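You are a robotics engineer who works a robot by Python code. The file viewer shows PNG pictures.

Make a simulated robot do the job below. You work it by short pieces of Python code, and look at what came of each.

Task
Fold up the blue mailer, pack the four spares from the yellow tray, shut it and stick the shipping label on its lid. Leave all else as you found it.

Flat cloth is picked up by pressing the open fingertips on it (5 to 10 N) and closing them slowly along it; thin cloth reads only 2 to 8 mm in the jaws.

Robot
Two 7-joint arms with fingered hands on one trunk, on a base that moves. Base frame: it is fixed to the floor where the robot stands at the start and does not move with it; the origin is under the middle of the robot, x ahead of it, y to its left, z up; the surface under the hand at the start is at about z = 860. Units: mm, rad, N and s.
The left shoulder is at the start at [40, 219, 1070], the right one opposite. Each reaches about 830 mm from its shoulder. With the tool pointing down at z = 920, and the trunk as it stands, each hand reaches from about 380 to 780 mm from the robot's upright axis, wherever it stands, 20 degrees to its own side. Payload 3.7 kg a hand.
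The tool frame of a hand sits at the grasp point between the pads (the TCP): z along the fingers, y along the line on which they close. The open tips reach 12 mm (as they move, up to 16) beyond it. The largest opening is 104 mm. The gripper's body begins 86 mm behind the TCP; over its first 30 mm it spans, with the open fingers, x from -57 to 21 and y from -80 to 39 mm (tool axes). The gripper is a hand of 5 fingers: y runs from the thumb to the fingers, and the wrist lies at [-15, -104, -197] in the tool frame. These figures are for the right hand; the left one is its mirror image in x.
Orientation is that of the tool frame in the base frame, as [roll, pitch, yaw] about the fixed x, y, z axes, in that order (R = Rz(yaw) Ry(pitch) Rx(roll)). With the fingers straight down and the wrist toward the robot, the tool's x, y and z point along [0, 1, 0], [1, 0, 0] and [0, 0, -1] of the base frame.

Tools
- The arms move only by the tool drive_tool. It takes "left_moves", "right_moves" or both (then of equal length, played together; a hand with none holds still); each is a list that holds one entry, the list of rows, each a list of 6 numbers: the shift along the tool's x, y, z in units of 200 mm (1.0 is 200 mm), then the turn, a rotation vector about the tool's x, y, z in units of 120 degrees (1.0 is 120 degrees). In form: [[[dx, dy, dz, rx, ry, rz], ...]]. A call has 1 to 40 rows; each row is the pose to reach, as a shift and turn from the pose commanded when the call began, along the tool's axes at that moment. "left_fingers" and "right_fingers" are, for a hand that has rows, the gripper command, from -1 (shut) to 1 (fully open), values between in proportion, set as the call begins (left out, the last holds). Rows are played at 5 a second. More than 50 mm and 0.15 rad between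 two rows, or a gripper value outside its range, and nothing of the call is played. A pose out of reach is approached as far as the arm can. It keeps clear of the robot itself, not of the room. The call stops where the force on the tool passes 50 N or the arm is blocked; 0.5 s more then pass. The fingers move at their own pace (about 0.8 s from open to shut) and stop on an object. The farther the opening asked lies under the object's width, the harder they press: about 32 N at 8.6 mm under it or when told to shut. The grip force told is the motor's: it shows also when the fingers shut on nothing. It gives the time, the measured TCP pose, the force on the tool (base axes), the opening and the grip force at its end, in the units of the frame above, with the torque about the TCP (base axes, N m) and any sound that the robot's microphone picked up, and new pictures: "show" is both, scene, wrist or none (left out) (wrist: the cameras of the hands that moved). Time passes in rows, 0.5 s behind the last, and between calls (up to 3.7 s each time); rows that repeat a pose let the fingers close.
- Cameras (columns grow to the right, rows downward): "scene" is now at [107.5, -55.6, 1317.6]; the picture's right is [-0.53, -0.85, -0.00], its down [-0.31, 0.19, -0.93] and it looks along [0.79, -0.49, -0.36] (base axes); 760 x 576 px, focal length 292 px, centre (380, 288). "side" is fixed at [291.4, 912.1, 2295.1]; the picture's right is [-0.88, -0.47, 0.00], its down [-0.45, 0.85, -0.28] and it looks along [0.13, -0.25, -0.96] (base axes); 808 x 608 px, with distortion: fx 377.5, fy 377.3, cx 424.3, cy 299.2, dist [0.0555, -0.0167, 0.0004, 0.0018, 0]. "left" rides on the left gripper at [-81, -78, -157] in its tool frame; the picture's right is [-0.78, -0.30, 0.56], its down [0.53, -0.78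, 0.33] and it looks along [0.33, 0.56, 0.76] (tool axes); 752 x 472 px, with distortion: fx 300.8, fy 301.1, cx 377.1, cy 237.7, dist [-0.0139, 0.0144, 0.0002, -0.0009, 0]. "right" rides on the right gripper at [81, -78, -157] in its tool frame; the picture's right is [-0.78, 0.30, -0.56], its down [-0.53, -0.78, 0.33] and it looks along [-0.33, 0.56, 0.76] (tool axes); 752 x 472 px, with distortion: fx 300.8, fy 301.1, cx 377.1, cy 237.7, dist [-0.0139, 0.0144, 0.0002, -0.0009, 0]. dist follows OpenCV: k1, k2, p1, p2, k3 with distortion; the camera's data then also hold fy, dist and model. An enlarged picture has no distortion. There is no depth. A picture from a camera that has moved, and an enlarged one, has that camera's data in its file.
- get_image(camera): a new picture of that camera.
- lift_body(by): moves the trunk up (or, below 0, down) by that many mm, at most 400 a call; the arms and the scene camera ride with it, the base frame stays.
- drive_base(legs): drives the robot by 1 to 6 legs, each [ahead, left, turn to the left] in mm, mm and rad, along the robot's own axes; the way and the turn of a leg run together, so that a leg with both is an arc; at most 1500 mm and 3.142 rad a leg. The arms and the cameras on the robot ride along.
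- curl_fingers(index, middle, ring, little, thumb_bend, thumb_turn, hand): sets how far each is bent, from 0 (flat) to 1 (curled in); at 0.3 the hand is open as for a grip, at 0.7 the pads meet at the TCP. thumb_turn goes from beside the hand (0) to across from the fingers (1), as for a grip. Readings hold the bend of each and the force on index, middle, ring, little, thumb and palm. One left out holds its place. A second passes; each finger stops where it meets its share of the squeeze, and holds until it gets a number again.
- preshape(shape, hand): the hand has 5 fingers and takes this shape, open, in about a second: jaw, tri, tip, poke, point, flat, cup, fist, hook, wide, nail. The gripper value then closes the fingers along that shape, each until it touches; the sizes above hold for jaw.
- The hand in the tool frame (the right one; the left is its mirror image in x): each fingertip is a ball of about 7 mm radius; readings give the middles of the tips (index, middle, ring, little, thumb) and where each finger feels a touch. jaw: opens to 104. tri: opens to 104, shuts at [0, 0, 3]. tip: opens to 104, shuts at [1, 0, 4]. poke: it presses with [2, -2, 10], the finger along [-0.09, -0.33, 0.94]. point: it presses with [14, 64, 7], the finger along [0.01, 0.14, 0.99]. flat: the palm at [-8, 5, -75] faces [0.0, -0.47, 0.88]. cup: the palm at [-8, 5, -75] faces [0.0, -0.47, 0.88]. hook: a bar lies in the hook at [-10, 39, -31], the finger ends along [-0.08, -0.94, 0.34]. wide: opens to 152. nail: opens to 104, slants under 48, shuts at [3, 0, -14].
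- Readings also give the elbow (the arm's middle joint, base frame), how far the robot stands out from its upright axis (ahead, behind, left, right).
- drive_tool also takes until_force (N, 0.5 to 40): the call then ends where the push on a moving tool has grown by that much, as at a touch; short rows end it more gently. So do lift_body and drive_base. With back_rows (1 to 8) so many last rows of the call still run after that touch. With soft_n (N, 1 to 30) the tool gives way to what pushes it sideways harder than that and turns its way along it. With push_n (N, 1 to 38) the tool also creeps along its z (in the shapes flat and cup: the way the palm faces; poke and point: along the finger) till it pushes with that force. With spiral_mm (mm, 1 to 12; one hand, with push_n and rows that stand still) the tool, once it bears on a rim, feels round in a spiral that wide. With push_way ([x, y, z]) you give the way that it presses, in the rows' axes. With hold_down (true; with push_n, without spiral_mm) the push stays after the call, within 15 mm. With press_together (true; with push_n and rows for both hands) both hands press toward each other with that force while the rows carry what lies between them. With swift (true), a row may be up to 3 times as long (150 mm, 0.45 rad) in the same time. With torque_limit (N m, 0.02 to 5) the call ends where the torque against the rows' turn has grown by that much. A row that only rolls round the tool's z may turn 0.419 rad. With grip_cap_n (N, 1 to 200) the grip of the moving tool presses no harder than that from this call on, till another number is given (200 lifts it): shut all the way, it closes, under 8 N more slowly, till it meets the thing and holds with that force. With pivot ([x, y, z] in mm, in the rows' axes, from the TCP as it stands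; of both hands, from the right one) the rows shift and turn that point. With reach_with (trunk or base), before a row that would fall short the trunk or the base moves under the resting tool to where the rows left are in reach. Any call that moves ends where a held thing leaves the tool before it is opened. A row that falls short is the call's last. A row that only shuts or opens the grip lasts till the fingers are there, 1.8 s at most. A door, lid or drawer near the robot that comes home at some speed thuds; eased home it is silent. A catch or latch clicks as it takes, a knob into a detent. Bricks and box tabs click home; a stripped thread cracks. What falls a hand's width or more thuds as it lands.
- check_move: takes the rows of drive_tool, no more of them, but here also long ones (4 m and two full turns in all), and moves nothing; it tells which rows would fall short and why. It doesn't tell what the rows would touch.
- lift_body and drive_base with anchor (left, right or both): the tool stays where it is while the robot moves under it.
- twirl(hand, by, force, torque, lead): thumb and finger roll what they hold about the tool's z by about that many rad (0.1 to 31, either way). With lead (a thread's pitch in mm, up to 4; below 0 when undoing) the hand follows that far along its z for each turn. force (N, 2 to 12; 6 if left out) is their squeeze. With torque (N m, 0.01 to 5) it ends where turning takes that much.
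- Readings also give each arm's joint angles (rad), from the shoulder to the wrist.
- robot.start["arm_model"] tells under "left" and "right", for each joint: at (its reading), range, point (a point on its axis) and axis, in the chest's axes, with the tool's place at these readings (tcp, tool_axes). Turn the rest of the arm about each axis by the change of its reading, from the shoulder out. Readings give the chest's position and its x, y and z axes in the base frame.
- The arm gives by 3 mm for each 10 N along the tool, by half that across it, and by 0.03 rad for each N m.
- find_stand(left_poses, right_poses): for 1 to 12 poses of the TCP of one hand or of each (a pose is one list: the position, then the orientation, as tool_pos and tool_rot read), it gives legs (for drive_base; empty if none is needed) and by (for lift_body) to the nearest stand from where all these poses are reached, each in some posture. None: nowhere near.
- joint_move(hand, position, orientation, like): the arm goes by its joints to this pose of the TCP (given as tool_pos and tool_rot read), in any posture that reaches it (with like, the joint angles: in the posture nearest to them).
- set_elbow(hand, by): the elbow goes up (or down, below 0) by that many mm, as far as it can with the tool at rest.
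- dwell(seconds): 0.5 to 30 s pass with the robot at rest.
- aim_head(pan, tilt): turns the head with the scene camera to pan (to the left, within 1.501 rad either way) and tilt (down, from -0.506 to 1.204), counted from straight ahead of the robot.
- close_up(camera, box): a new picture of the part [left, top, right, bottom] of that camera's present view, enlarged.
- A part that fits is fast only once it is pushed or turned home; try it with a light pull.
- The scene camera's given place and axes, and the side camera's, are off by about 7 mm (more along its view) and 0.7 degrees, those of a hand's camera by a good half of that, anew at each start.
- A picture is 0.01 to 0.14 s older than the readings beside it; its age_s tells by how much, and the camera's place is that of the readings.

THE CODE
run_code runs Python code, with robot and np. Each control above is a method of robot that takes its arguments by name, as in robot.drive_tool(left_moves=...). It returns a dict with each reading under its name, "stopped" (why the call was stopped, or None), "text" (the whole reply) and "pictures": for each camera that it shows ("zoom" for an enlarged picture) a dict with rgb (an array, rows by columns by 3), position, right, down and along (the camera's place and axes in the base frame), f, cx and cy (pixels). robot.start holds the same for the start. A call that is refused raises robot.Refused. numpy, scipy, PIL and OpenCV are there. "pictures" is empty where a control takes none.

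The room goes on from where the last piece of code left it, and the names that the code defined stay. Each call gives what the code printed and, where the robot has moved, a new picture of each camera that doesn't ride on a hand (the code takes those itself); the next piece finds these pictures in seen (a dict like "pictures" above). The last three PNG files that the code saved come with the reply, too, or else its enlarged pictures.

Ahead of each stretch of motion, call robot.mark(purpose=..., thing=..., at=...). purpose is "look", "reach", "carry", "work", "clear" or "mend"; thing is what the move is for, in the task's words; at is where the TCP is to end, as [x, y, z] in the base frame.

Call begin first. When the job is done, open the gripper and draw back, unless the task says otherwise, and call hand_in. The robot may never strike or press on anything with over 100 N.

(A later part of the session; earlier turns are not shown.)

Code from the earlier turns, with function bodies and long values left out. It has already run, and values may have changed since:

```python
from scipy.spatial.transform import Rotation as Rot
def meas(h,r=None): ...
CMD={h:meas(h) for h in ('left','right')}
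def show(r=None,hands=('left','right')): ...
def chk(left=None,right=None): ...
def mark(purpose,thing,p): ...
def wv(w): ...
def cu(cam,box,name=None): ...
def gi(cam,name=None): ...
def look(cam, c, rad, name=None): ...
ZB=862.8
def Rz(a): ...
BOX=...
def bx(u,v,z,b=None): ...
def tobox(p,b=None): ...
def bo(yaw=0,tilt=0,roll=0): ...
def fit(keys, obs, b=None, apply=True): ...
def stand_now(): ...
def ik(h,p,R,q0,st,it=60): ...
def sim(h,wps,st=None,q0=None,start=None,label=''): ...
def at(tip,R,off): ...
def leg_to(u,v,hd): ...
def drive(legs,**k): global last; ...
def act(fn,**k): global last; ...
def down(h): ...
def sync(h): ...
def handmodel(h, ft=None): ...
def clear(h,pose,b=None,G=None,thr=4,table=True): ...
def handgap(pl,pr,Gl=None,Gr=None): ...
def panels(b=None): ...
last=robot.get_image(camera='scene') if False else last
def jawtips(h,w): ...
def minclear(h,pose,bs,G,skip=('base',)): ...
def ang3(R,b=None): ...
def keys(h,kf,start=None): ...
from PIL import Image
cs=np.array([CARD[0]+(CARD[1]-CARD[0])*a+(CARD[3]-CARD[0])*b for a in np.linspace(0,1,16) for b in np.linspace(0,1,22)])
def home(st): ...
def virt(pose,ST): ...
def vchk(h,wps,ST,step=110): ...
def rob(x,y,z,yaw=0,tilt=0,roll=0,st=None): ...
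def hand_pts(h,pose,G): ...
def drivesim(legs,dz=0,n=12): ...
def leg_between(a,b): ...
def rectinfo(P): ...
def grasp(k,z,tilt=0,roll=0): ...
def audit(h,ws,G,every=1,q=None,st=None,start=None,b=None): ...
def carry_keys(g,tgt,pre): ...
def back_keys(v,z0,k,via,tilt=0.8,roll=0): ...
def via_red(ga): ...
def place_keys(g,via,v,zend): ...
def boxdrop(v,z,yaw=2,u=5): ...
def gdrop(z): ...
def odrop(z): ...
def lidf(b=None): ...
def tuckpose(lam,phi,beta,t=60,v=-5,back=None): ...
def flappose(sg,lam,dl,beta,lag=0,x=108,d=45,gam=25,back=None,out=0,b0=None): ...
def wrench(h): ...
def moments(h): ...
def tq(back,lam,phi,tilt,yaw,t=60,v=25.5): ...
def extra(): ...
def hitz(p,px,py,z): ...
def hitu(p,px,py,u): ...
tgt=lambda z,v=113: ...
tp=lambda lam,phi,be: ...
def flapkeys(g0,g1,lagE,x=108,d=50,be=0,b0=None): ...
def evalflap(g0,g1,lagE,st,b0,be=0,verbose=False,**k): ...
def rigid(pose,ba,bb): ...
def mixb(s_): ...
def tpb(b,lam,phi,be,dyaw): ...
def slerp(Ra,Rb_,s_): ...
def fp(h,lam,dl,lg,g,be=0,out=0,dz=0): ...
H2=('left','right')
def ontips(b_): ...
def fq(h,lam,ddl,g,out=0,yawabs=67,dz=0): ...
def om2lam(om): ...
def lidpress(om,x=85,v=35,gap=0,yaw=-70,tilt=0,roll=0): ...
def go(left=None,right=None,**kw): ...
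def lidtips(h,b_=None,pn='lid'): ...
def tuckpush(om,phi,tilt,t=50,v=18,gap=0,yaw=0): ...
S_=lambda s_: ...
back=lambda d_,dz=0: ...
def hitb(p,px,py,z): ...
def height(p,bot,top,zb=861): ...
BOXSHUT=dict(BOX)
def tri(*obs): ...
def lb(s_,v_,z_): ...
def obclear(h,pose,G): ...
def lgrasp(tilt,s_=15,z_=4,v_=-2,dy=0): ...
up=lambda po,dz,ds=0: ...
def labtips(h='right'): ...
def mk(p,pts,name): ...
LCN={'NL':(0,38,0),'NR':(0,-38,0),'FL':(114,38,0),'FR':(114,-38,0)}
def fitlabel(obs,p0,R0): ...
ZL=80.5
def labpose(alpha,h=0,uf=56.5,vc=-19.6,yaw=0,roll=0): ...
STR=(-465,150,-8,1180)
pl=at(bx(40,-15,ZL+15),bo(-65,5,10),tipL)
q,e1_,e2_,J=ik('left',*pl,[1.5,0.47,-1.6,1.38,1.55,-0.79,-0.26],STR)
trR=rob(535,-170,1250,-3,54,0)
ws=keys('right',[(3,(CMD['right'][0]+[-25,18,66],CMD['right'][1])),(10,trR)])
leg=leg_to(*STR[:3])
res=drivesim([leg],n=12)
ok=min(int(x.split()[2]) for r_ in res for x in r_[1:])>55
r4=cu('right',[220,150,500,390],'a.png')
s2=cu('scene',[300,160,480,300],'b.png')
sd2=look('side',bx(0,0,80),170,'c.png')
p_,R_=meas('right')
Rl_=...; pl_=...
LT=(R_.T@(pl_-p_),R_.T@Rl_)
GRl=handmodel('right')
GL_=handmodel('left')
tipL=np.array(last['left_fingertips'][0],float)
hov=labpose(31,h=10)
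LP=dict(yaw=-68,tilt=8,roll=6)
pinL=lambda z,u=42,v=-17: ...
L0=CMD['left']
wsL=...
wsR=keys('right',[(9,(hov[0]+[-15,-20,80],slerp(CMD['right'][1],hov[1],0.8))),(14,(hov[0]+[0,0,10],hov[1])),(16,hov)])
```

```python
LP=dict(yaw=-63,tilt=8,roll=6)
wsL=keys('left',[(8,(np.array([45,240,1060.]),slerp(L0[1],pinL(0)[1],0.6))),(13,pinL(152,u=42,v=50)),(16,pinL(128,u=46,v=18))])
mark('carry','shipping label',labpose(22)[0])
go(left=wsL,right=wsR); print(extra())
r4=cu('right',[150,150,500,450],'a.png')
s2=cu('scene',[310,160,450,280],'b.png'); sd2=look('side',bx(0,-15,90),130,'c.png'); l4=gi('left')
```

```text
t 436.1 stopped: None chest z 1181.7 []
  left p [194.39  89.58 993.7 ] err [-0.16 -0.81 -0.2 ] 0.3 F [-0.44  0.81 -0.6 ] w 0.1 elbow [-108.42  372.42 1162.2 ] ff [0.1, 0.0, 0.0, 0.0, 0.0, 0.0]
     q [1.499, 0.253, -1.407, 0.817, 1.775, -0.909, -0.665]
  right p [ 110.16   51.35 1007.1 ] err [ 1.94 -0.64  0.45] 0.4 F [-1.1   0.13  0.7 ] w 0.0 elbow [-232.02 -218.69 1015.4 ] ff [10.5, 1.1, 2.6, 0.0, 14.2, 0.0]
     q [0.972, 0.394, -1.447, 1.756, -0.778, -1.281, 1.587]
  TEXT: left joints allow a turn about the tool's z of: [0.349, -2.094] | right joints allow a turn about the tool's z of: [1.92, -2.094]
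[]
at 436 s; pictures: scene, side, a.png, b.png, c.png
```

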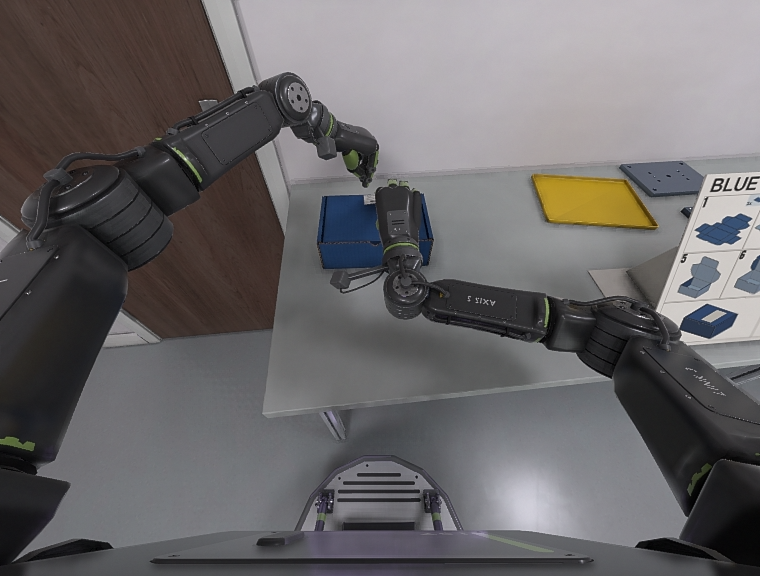

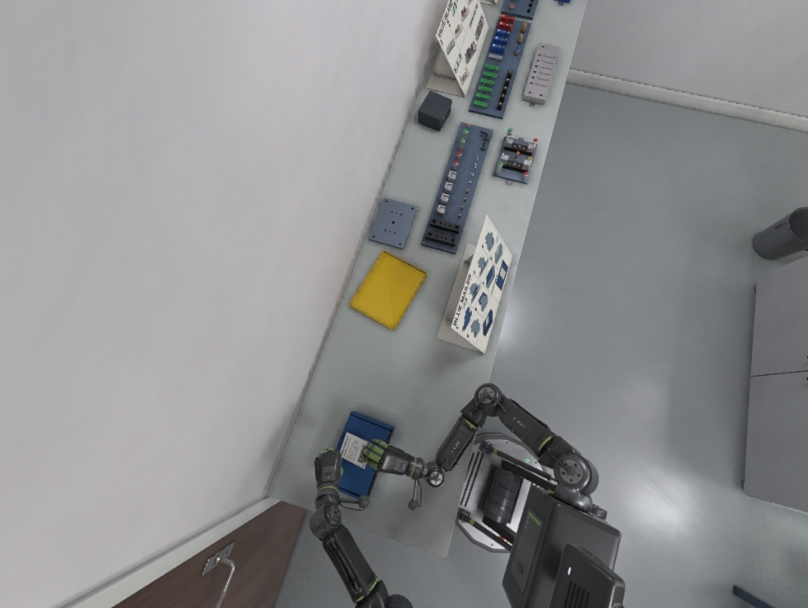

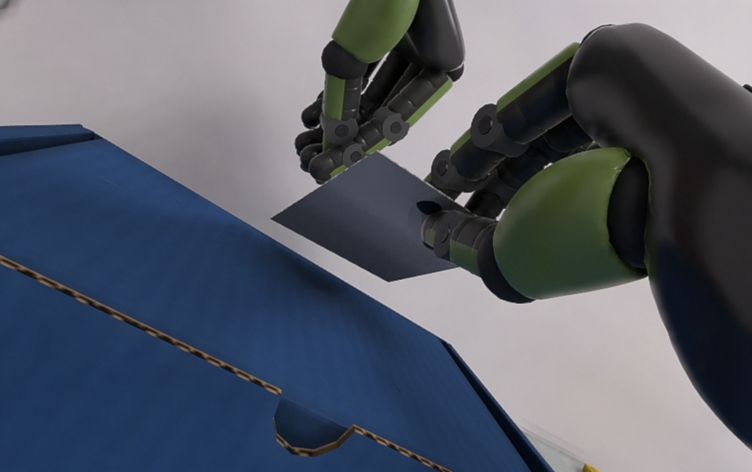

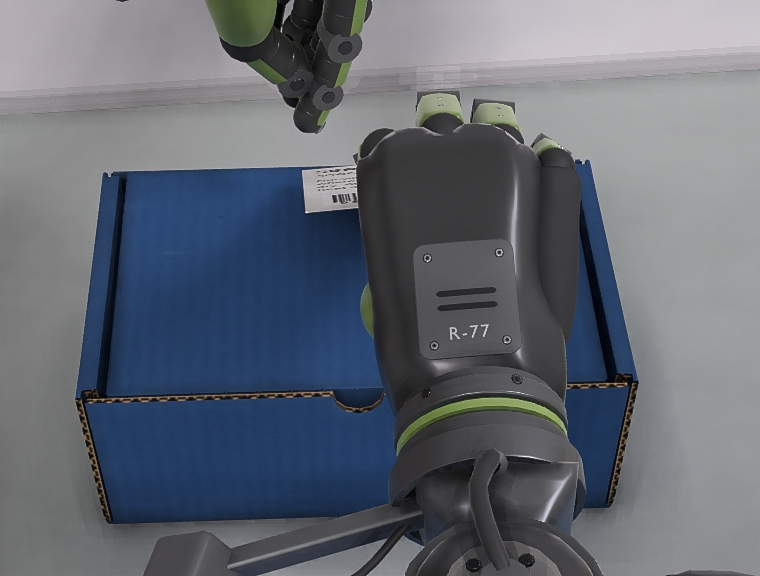

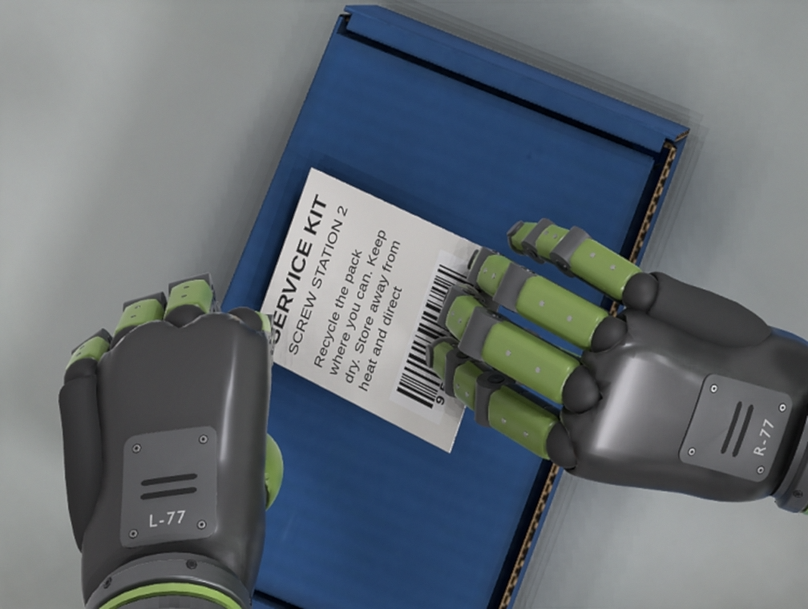

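```python
p_,R_=meas('right')
pl_,Rl_=fitlabel([(r4,381,151,'NL'),(r4,271,219,'FL'),(r4,389,282,'FR'),(s2,302,170,'FL'),(s2,306,213,'NL'),(sd2,311,168,'FR'),(sd2,450,453,'NL')],p_+R_@LT[0],R_@LT[1])
LT=(R_.T@(pl_-p_),R_.T@Rl_); print('in tool',LT[0].round(1),LT[1].round(3))
for k,c in LCN.items(): print(k,tobox(pl_+Rl_@np.array(c,float)).round(1))
print('tips in label frame',np.round([(p_+R_@np.array(t)-pl_)@Rl_ for t in last['right_fingertips']],1).tolist())
print('back corner',tobox(tri((s2,114,172),(r4,85,128))[0]),'right hinge',tri((s2,573,162),(sd2,343,30),(r4,443,340)))
GRl=handmodel('right')
def labpose2(alpha,lag,h=0,uf=56.5,vc=-19.6):
    po=labpose(alpha,h,uf,vc); piv=po[0]+po[1]@np.array([0,0,3.5]); Rr=Rot.from_rotvec(Rz(BOX['th'])[:3,1]*np.radians(lag)).as_matrix()
    return (piv+Rr@(po[0]-piv),Rr@po[1])
for al,lg in[(28,0),(24,4),(20,9),(18,14),(16,20)]:
    po=labpose2(al,lg); q,e1_,e2_,J=ik('right',*po,last['right_joint angles'],stand_now()); print(al,lg,tobox(po[0]).round(0),ang3(po[1]),J[5].round(0),clear('right',po,BOX,GRl,20),clear('right',po,BOX,handmodel('right',jawtips('right',14)),20))
```

```text
res [1.1 0.2 0.  0.4 1.2 0.4 1.1]
in tool [  5.6  -1.9 -12.9] [[ 0.05  1.    0.01]
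 [-0.04 -0.01  1.  ]
 [ 1.   -0.05  0.04]]
NL [-43.8  18.9 145.9]
NR [-39.7 -56.9 149.6]
FL [57.  21.8 92.8]
FR [ 61.1 -54.   96.5]
tips in label frame [[16.0, 4.3, 3.5], [14.9, -17.8, 5.0], [10.4, -32.9, 5.0], [-2.5, -49.0, 3.4], [16.0, -4.6, -5.9]]
back corner [ 74.62 115.17  81.61] right hinge (array([206.39, -40.81, 944.78]), [0.4, 1.0, 0.9])
28 0 [-32. -26. 130.] [ -1.41 -64.16  -1.42] [-116.   60.  985.] [] ['thumb-lid 18', 'thumb-tuck 19']
24 4 [-35. -26. 124.] [ -1.41 -64.16  -1.42] [-119.   61.  979.] ['thumb-front 17', 'thumb-lid 16', 'thumb-tuck 16'] ['thumb-front 14', 'thumb-lid 12', 'thumb-tuck 13']
20 9 [-38. -26. 118.] [ -1.36 -63.16  -1.48] [-122.   61.  977.] ['thumb-front 12', 'thumb-lid 10', 'thumb-tuck 10'] ['thumb-front 9', 'thumb-lid 7', 'thumb-tuck 7']
18 14 [-39. -26. 115.] [ -1.24 -60.16  -1.62] [-123.   61.  986.] ['thumb-front 11', 'thumb-lid 9', 'thumb-tuck 9'] ['thumb-front 8', 'thumb-lid 5', 'thumb-tuck 6']
16 20 [-40. -26. 112.] [ -1.11 -56.16  -1.78] [-123.   61.  998.] ['thumb-front 10', 'thumb-lid 8', 'thumb-tuck 8'] ['thumb-front 7', 'thumb-lid 4', 'thumb-tuck 4']
at 436 s; pictures: none, as the robot has not moved
```

```python
tipL=np.array(last['left_fingertips'][0],float)
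ZL=81
wsR=keys('right',[(3,labpose(30,h=4,uf=55.5)),(5,labpose2(26,3,uf=55.5)),(8,labpose2(21,8,uf=55.5))])
wsL=keys('left',[(5,pinL(110,u=44,v=-14)),(8,pinL(96,u=43,v=-19))])
print([handgap(a,b_,handmodel('left'),GRl)[0] for a,b_ in zip(wsL,wsR)])
go(left=wsL,right=wsR); print(extra())
sd2=look('side',bx(0,-15,90),130,'c.png'); r4=cu('right',[150,150,500,450],'a.png'); s2=cu('scene',[310,160,450,280],'b.png')
```

```text
[60, 58, 54, 51, 51, 48, 46, 43]
t 438.4 stopped: None chest z 1180.5 []
  left p [190.    53.01 961.4 ] err [ 1.08 -0.77 -0.5 ] 0.4 F [0.16 0.27 1.4 ] w 0.1 elbow [-107.66  344.37 1152.9 ] ff [0.0, 0.0, 0.0, 0.0, 0.1, 0.0]
     q [1.461, 0.161, -1.442, 0.749, 1.766, -0.84, -0.66]
  right p [102.09  50.38 983.2 ] err [ 0.93 -0.28  0.21] 0.2 F [0.36 0.23 1.5 ] w 0.0 elbow [-235.52 -208.56 1003.5 ] ff [8.2, 1.8, 1.0, 0.1, 10.8, 0.0]
     q [0.929, 0.361, -1.456, 1.726, -0.801, -1.351, 1.63]
  TEXT: left joints allow a turn about the tool's z of: [0.175, -1.92] | right joints allow a turn about the tool's z of: [1.745, -2.094]
[]
at 438 s; pictures: scene, side, c.png, a.png, b.png
```

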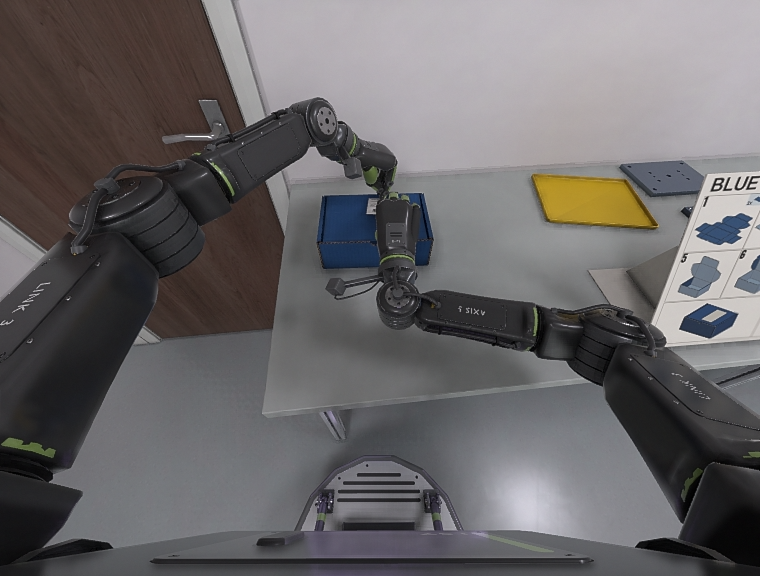

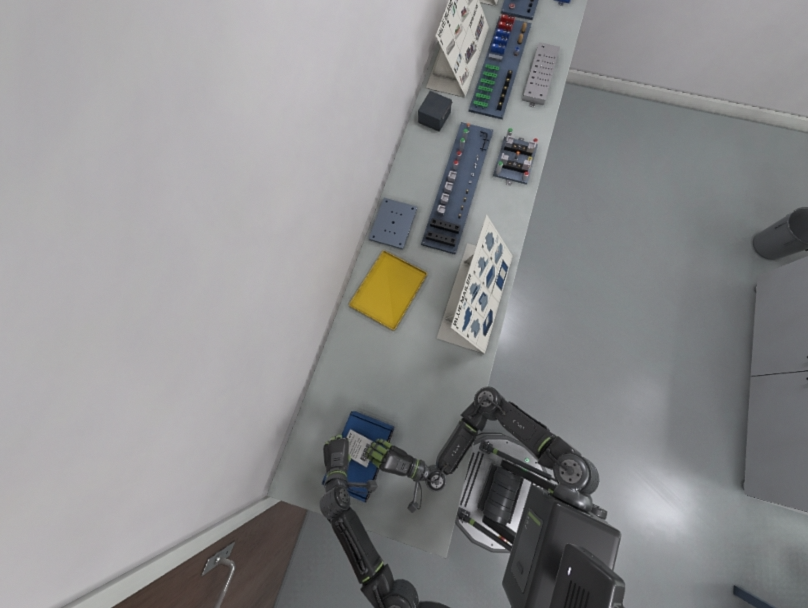

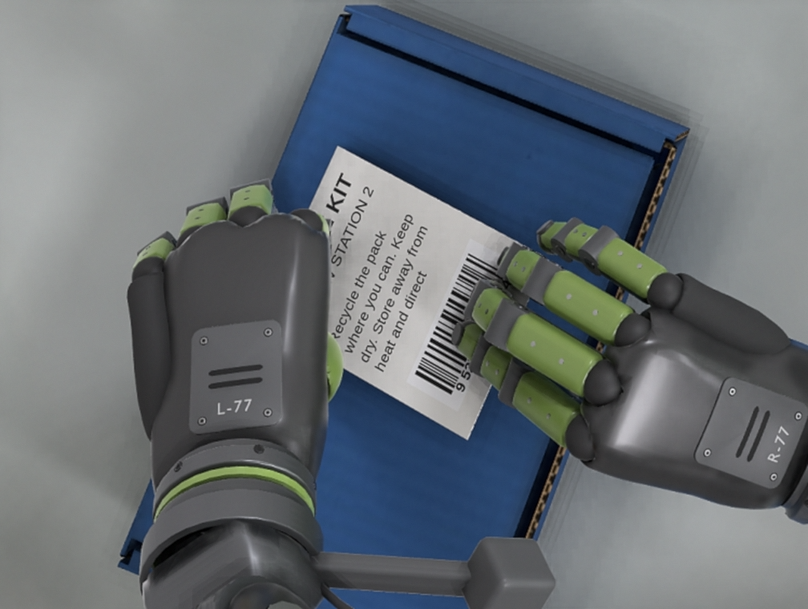

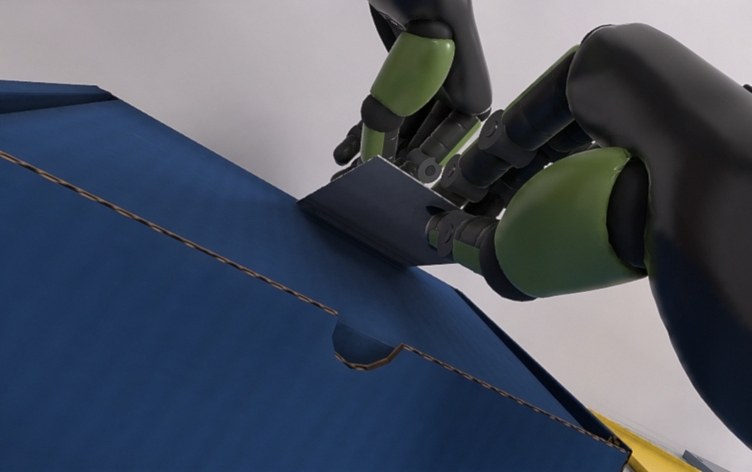

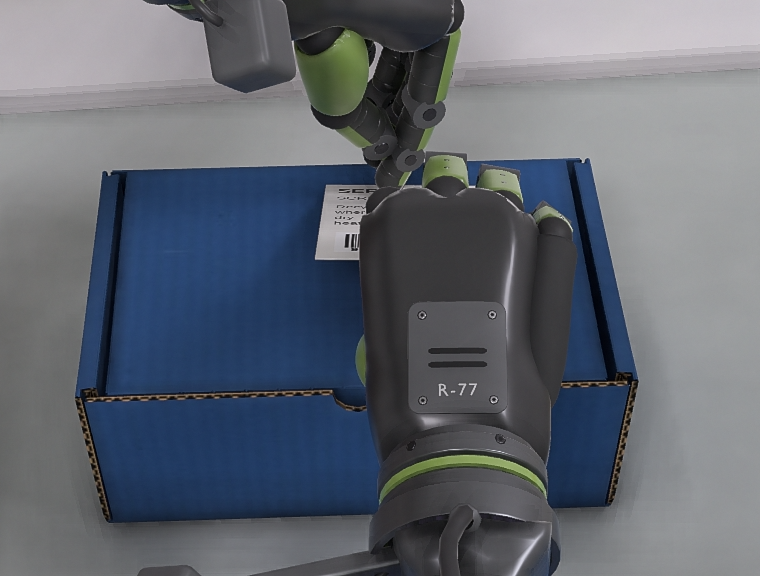

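```python
p_,R_=meas('right')
pl_,Rl_=fitlabel([(r4,378,155,'NL'),(r4,297,204,'FL'),(r4,408,266,'FR'),(s2,326,185,'FL'),(s2,315,260,'NL'),(sd2,338,146,'FR'),(sd2,468,439,'NL')],p_+R_@LT[0],R_@LT[1])
for k,c in LCN.items(): print(k,tobox(pl_+Rl_@np.array(c,float)).round(1))
print(Rot.from_matrix(Rz(BOX['th'])[:3,:3].T@Rl_).as_euler('ZYX',degrees=True))
for h in H2:
    p_,R_=meas(h); print(h,np.round([(p_+R_@np.array(t)-pl_)@Rl_ for t in last[h+'_fingertips']],1).tolist())
```

```text
res [1.  2.  0.7 1.1 1.2 1.3 1.1]
NL [-46.6  15.7 123.5]
NR [-50.3 -60.2 124.9]
FL [59.2  9.7 81.6]
FR [ 55.5 -66.2  83. ]
[-3.22 21.56 -1.13]
left [[96.3, 7.8, 7.2], [112.8, 13.7, 16.0], [123.1, 18.6, 24.5], [129.2, 25.2, 42.3], [103.8, 2.2, 18.4]]
right [[15.6, 2.6, 1.8], [15.3, -14.8, 3.0], [11.7, -30.4, 2.5], [-0.6, -46.8, 3.8], [14.4, -3.4, -8.5]]
at 438 s; pictures: none, as the robot has not moved
```

```python
R0_=CMD['right']; Rr=Rz(3.6)[:3,:3]; piv=R0_[0]+R0_[1]@np.array([4,0,3.])
tgtR=(piv+Rr@(R0_[0]-piv)+Rz(BOX['th'])[:3,:3]@np.array([-0.5,2.8,0]),Rr@R0_[1])
wsR=keys('right',[(1,R0_),(4,tgtR)])
wsL=keys('left',[(1,pinL(99,u=43,v=-19)),(4,pinL(97.5,u=43,v=-19))])
go(left=wsL,right=wsR); print(extra())
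sd2=look('side',bx(0,-15,90),130,'c.png'); r4=cu('right',[150,150,500,450],'a.png'); s2=cu('scene',[310,160,450,280],'b.png')
```

```text
t 439.7 stopped: None chest z 1180.4 []
  left p [189.68  52.46 963.8 ] err [ 0.57 -1.28  0.08] 0.4 F [ 0.48 -1.12 -0.7 ] w 0.1 elbow [-106.15  343.75 1149.1 ] ff [0.0, 0.0, 0.1, 0.1, 0.0, 0.0]
     q [1.466, 0.161, -1.44, 0.752, 1.763, -0.845, -0.654]
  right p [ 99.82  52.7  983.2 ] err [-1.31 -0.58  0.28] 0.3 F [-0.23  0.36  0.2 ] w 0.0 elbow [-243.11 -219.94 1002.  ] ff [9.7, 2.2, 0.4, 0.1, 10.9, 0.0]
     q [0.935, 0.4, -1.463, 1.749, -0.799, -1.281, 1.655]
  TEXT: left joints allow a turn about the tool's z of: [0.175, -1.92] | right joints allow a turn about the tool's z of: [1.92, -2.094]
[]
at 440 s; pictures: scene, side, c.png, a.png, b.png
```

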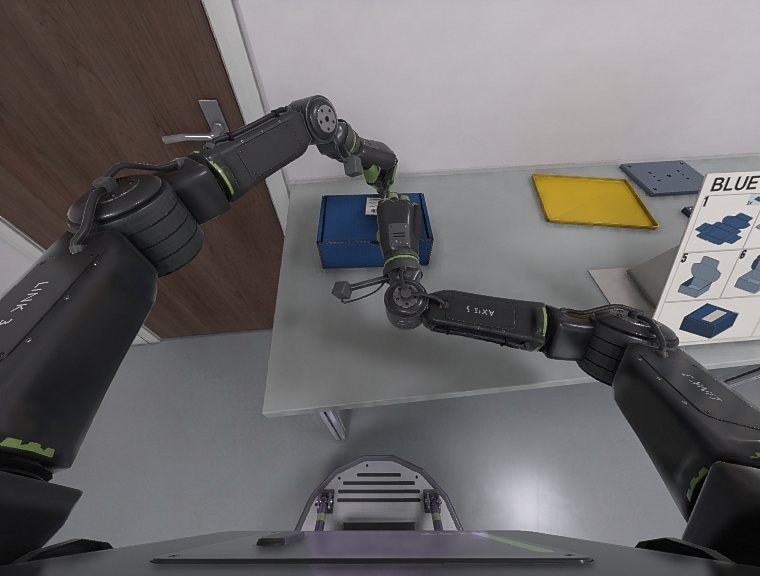

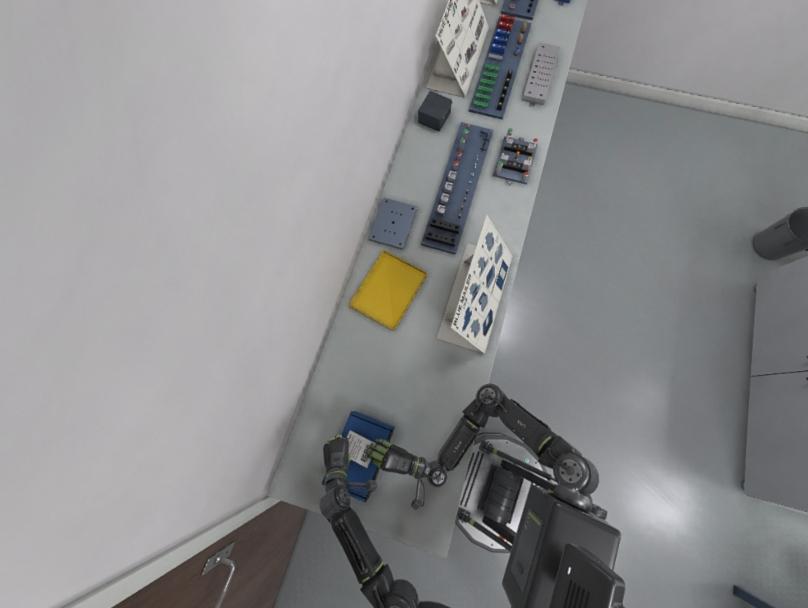

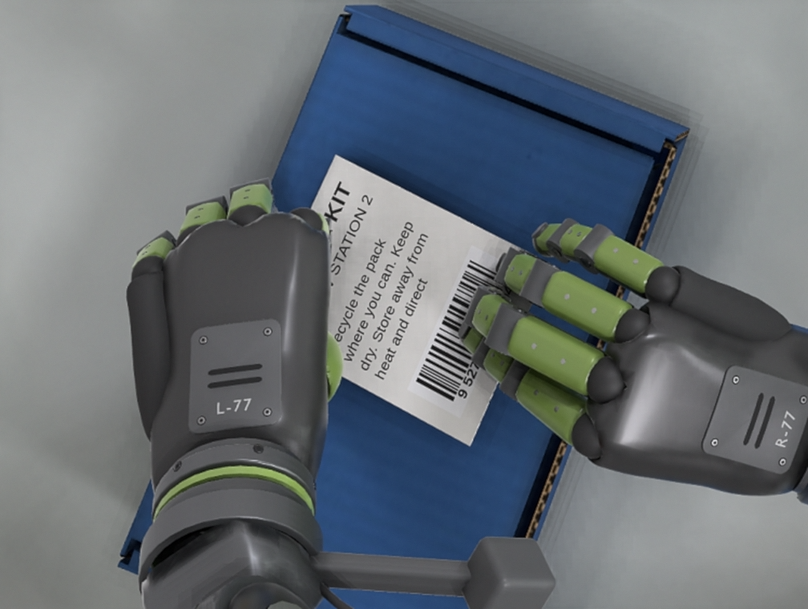

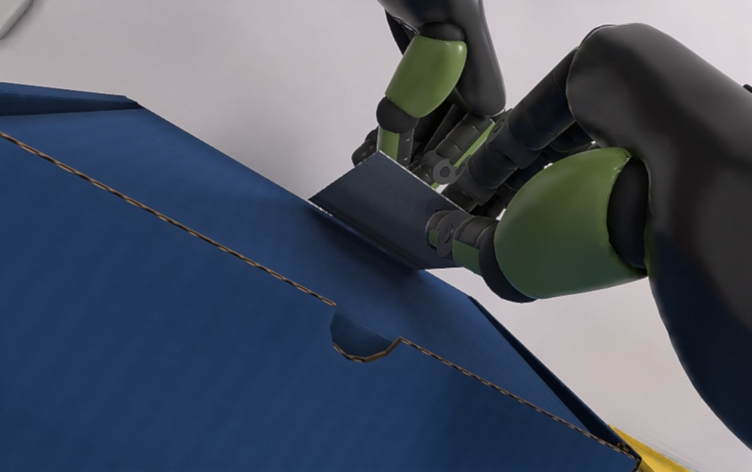

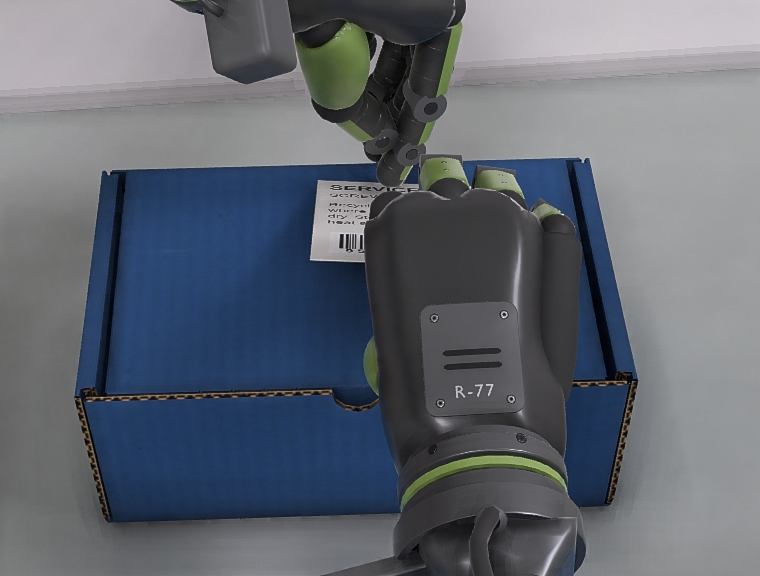

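```python
mark('work','shipping label',pinL(88,u=43,v=-19)[0])
go(left=[CMD['left']]*6,push_n=4,hold_down=True,push_way=down('left')); print(extra())
R0_=CMD['right']; off=lambda du,dz:(R0_[0]+Rz(BOX['th'])[:3,:3]@np.array([du,0,dz]),R0_[1])
wsR=keys('right',[(2,off(-1,0)),(6,off(-22,-2)),(9,off(-46,4))])
G14=handmodel('right',jawtips('right',14)); print([minclear('right',w_,[panels()],G14)[0] for w_ in wsR])
mark('clear','shipping label',wsR[-1][0])
go(right=wsR,rf=wv(14)); print(extra()); show(hands=['left'])
sd2=look('side',bx(0,-15,90),130,'c.png'); r4=cu('right',[150,150,500,450],'a.png'); s2=cu('scene',[310,160,450,280],'b.png')
```

```text
t 441.4 stopped: None chest z 1182.2 []
  left p [190.52  52.08 959.6 ] err [ 0.75 -0.91  1.88] 0.2 F [1.26 0.66 3.3 ] w 0.1 elbow [-108.7   343.77 1150.3 ] ff [0.1, 0.1, 0.0, 0.0, 0.1, 0.0]
     q [1.456, 0.159, -1.436, 0.745, 1.761, -0.84, -0.661]
  TEXT: left joints allow a turn about the tool's z of: [0.175, -1.92]
[]
[8.8, 8.8, 8.5, 7.9, 8.6, 9.7, 13.1, 18.1, 24.1]
t 444.5 stopped: None chest z 1179.0 []
  right p [ 54.64  55.53 987.9 ] err [-0.54 -0.56  1.47] 0.3 F [ 0.35 -0.28 -0.1 ] w 15.0 elbow [-251.21 -231.73  994.2 ] ff [0.0, 0.0, 0.1, 0.1, 0.1, 0.0]
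     q [0.89, 0.438, -1.484, 1.918, -0.827, -1.389, 1.581]
  TEXT: right joints allow a turn about the tool's z of: [1.745, -2.269]
[]
t 444.5 stopped: None chest z 1179.0 []
  left p [189.69  53.48 954.3 ] err [-0.08  0.49 -3.42] 0.3 F [0.73 0.05 1.6 ] w 0.1 elbow [-106.26  342.75 1145.7 ] ff [0.1, 0.1, 0.0, 0.0, 0.0, 0.0]
     q [1.449, 0.155, -1.433, 0.74, 1.759, -0.836, -0.668]
  TEXT: right joints allow a turn about the tool's z of: [1.745, -2.269]
at 444 s; pictures: scene, side, c.png, a.png, b.png
```

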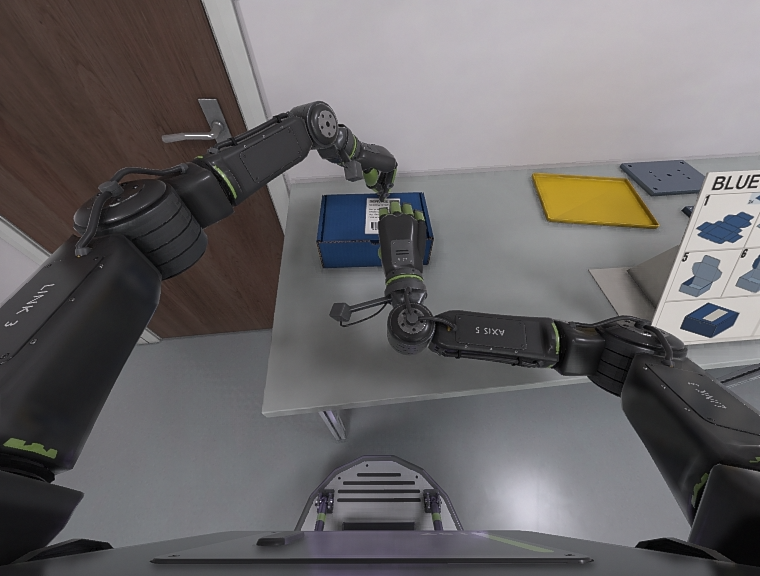

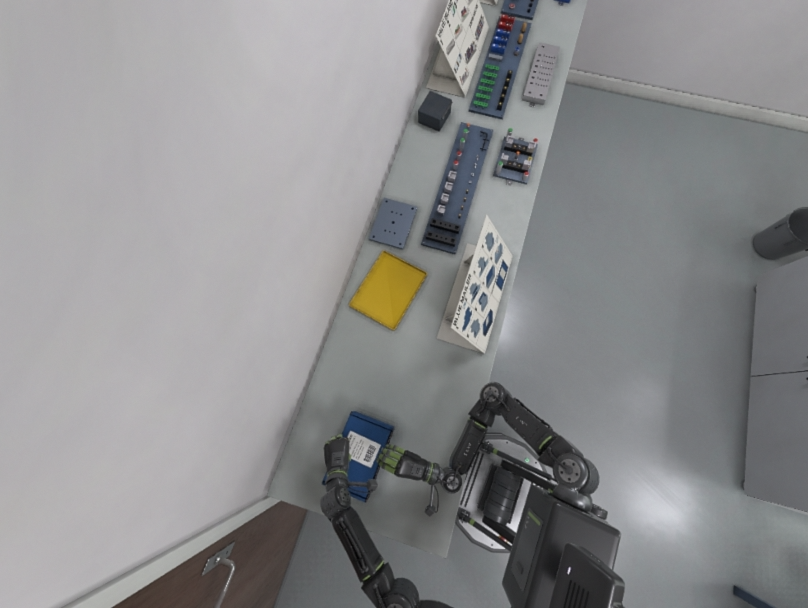

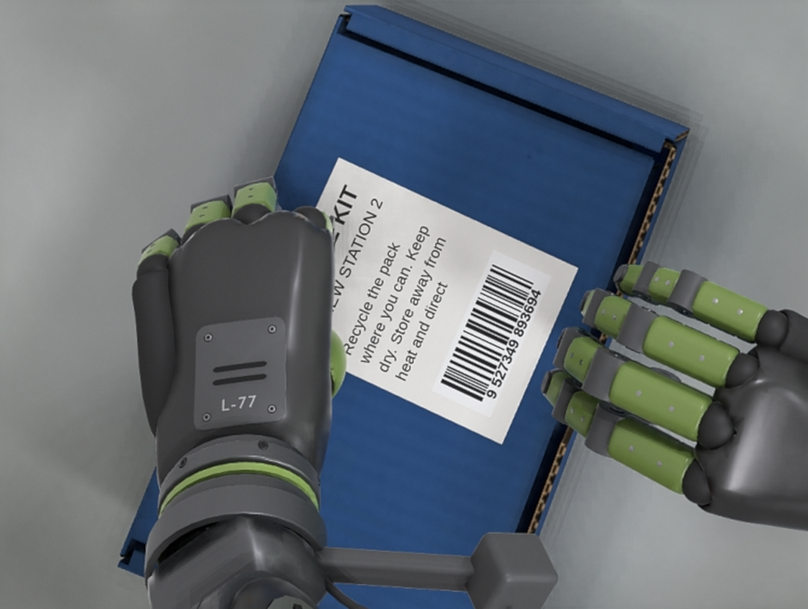

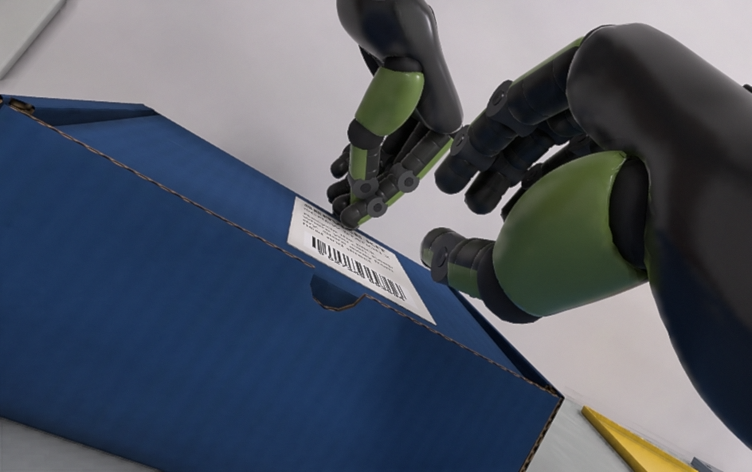

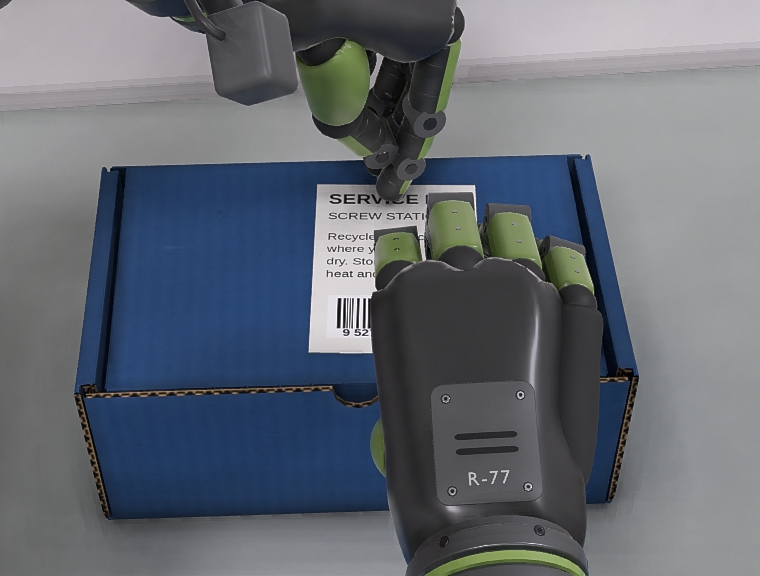

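```python
print([hitz(sd2,*px,ZB+81).round(1) for px in[(339,158),(578,268),(501,444)]],[hitz(s2,*px,ZB+81).round(1) for px in[(317,185),(475,185),(309,352)]])
mark('work','shipping label',meas('left')[0])
go(left=[CMD['left']]*6,push_n=13,hold_down=True,push_way=down('left')); print(extra())
mark('reach','shipping label',bx(-20,-10,110))
act('preshape',shape='flat',hand='right'); print(extra())
FTF=np.array(last['right_fingertips'],float); print(FTF)
s2=cu('scene',[310,160,450,280],'b.png'); sd2=look('side',bx(-60,-15,90),170,'c.png'); r4=gi('right','a.png')
```

```text
[array([ 54.1, -60.4,  81. ]), array([-59.7, -55.2,  81. ]), array([-55.5,  20.6,  81. ])] [array([56.8, 15.2, 81. ]), array([ 53.3, -60.7,  81. ]), array([-59.6,  20.7,  81. ])]
t 445.8 stopped: None chest z 1179.3 []
  left p [190.79  51.92 953.5 ] err [ 1.29 -0.87  8.99] 0.5 F [ 0.84  0.13 12.  ] w 0.1 elbow [-107.52  340.15 1142.3 ] ff [26.3, 0.0, 0.1, 0.1, 0.0, 0.0]
     q [1.443, 0.15, -1.424, 0.728, 1.761, -0.833, -0.679]
  TEXT: left joints allow a turn about the tool's z of: [0.175, -1.92]
[]
[]
[[ 11.4  93.5 -21.4]
 [-10.9 100.4 -13. ]
 [-32.8  93.  -18.6]
 [-56.5  71.3 -30.7]
 [ 45.9  52.9 -46.1]]
at 447 s; pictures: scene, side, b.png, c.png, a.png
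```

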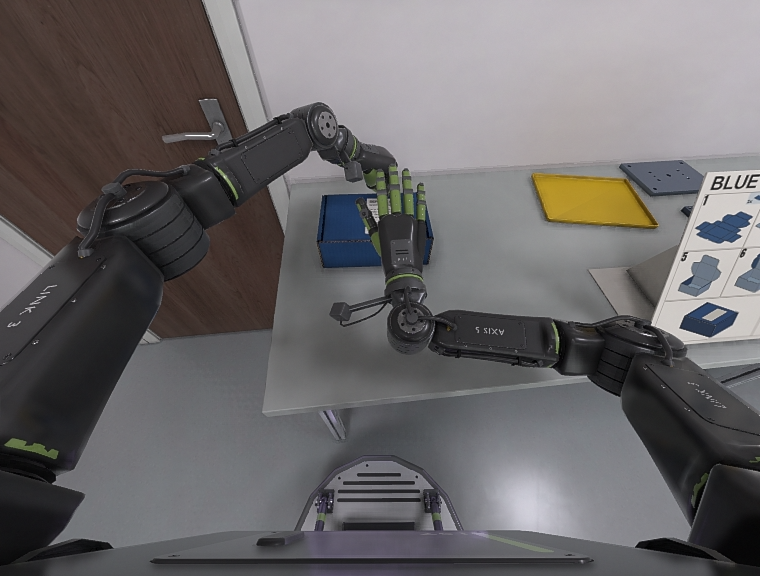

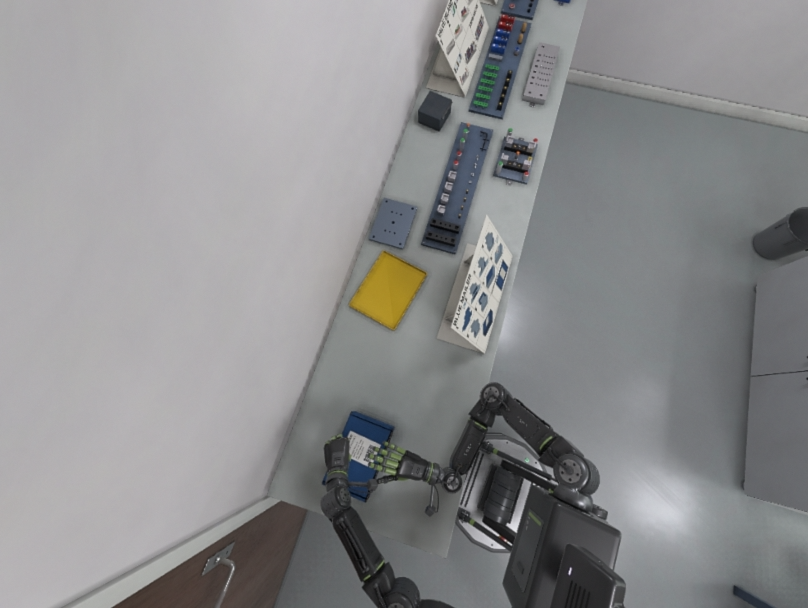

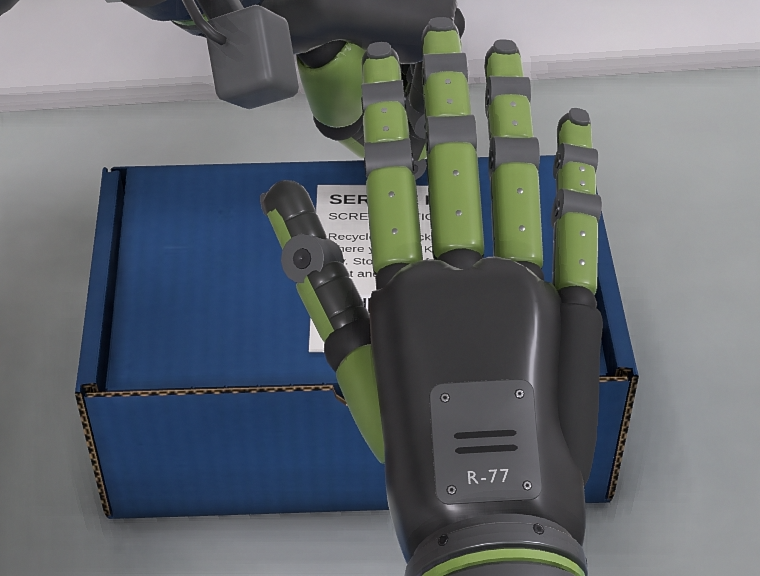

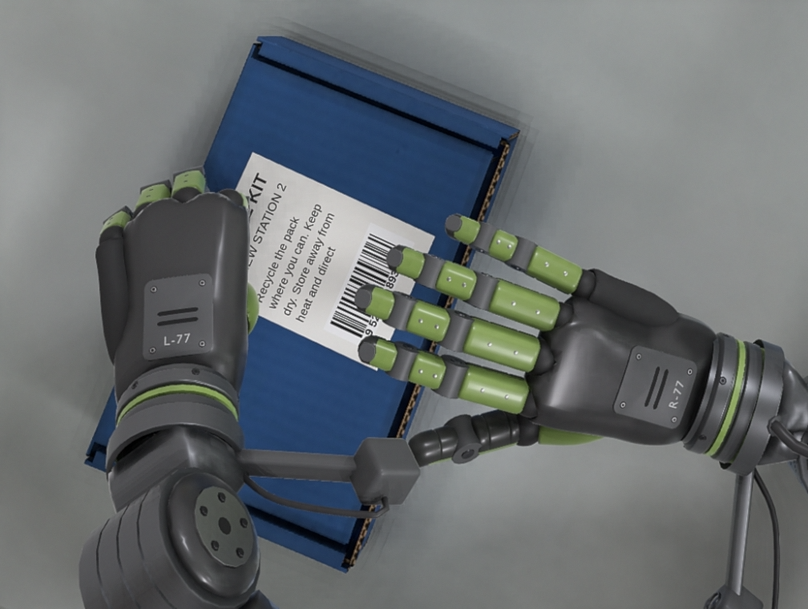

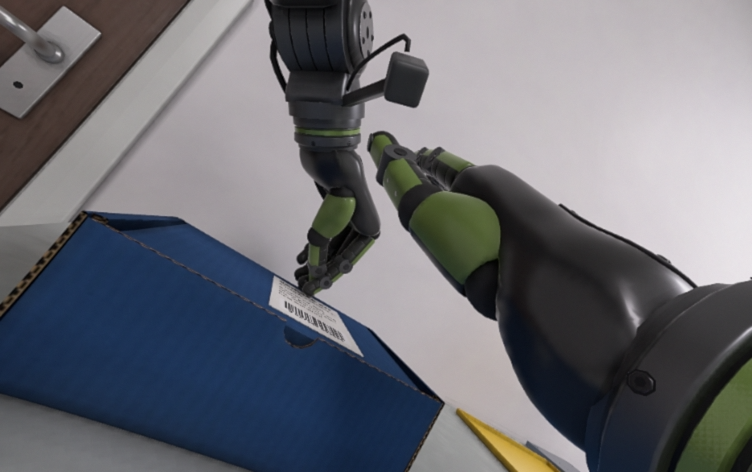

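```python
a=cu('scene',[280,140,480,300],'a.png')
b=look('side',bx(0,-15,90),200,'b.png')
p=gi('right'); Image.fromarray(p['rgb']).save('c.png')
print(LP, tipL)
```

```text
{'yaw': -63, 'tilt': 8, 'roll': 6} [-6.7 -1.8  2.3]
at 447 s; pictures: a.png, b.png, c.png
```

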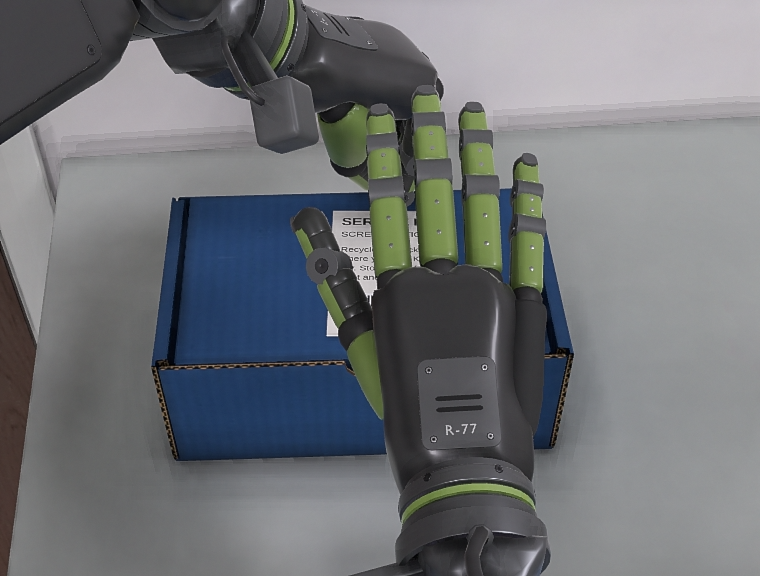

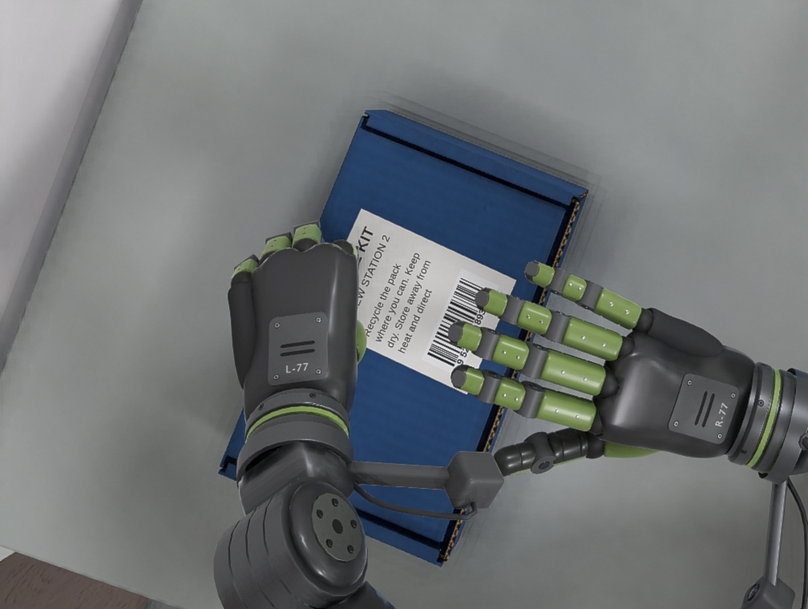

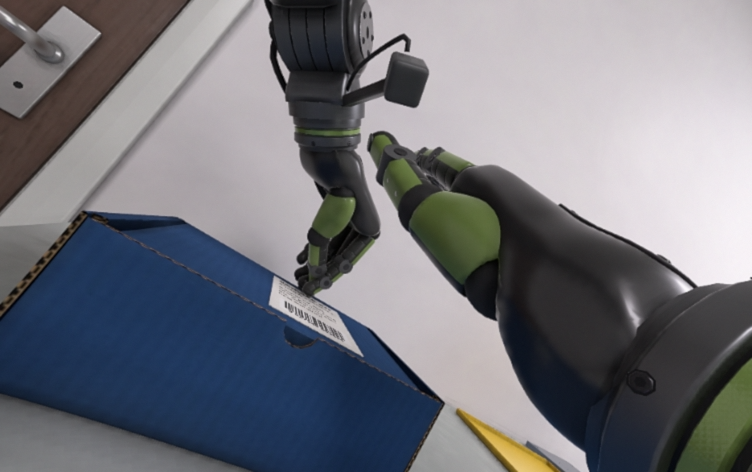

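```python
print(cs.mean(0), cs.min(0), cs.max(0))
s=gi('scene'); Image.fromarray(s['rgb']).save('a.png')
s2=gi('side'); Image.fromarray(s2['rgb']).save('b.png')
c=look('side',cs.mean(0),200,'c.png')
import os; print(sorted(os.listdir('.'))[:200])
```

```text
[-121.5 -600.   993. ] [-202. -810.  861.] [ -41. -390. 1125.]
['.link', '.mark', '.new', '.shown', 'a.png', 'a1.png', 'a2.png', 'a3.png', 'a4.png', 'a5.png', 'a6.png', 'a7.png', 'b.png', 'c.png', 'card.png', 'd.png', 'd2.png', 'e.png', 'f.png', 'h1.png', 'h2.png', 'h3.png', 'l.png', 'lA.png', 'lB.png', 'lc.png', 'n1.png', 'n2.png', 'n3.png', 'now.json', 'o1.png', 'o2.png', 'o3.png', 'oa.png', 'pics', 'printed.txt', 'r.png', 'rA.png', 'rc.png', 'rd.png', 's.png', 's0.png', 's1.png', 's2.png', 's3.png', 's4.png', 'sA.png', 'sB.png', 'sC.png', 'sD.png', 'sE.png', 'sF.png', 'sd.png', 'sd2.png', 't1.png', 't2.png', 't3.png', 'z.png', 'z1.png', 'z2.png', 'z3.png', 'z4.png', 'z5.png', 'zLid.png', 'zR.png', 'za.png', 'zb.png', 'zs.png', 'zt.png', 'zz.png']
at 447 s; pictures: a.png, b.png, c.png
```

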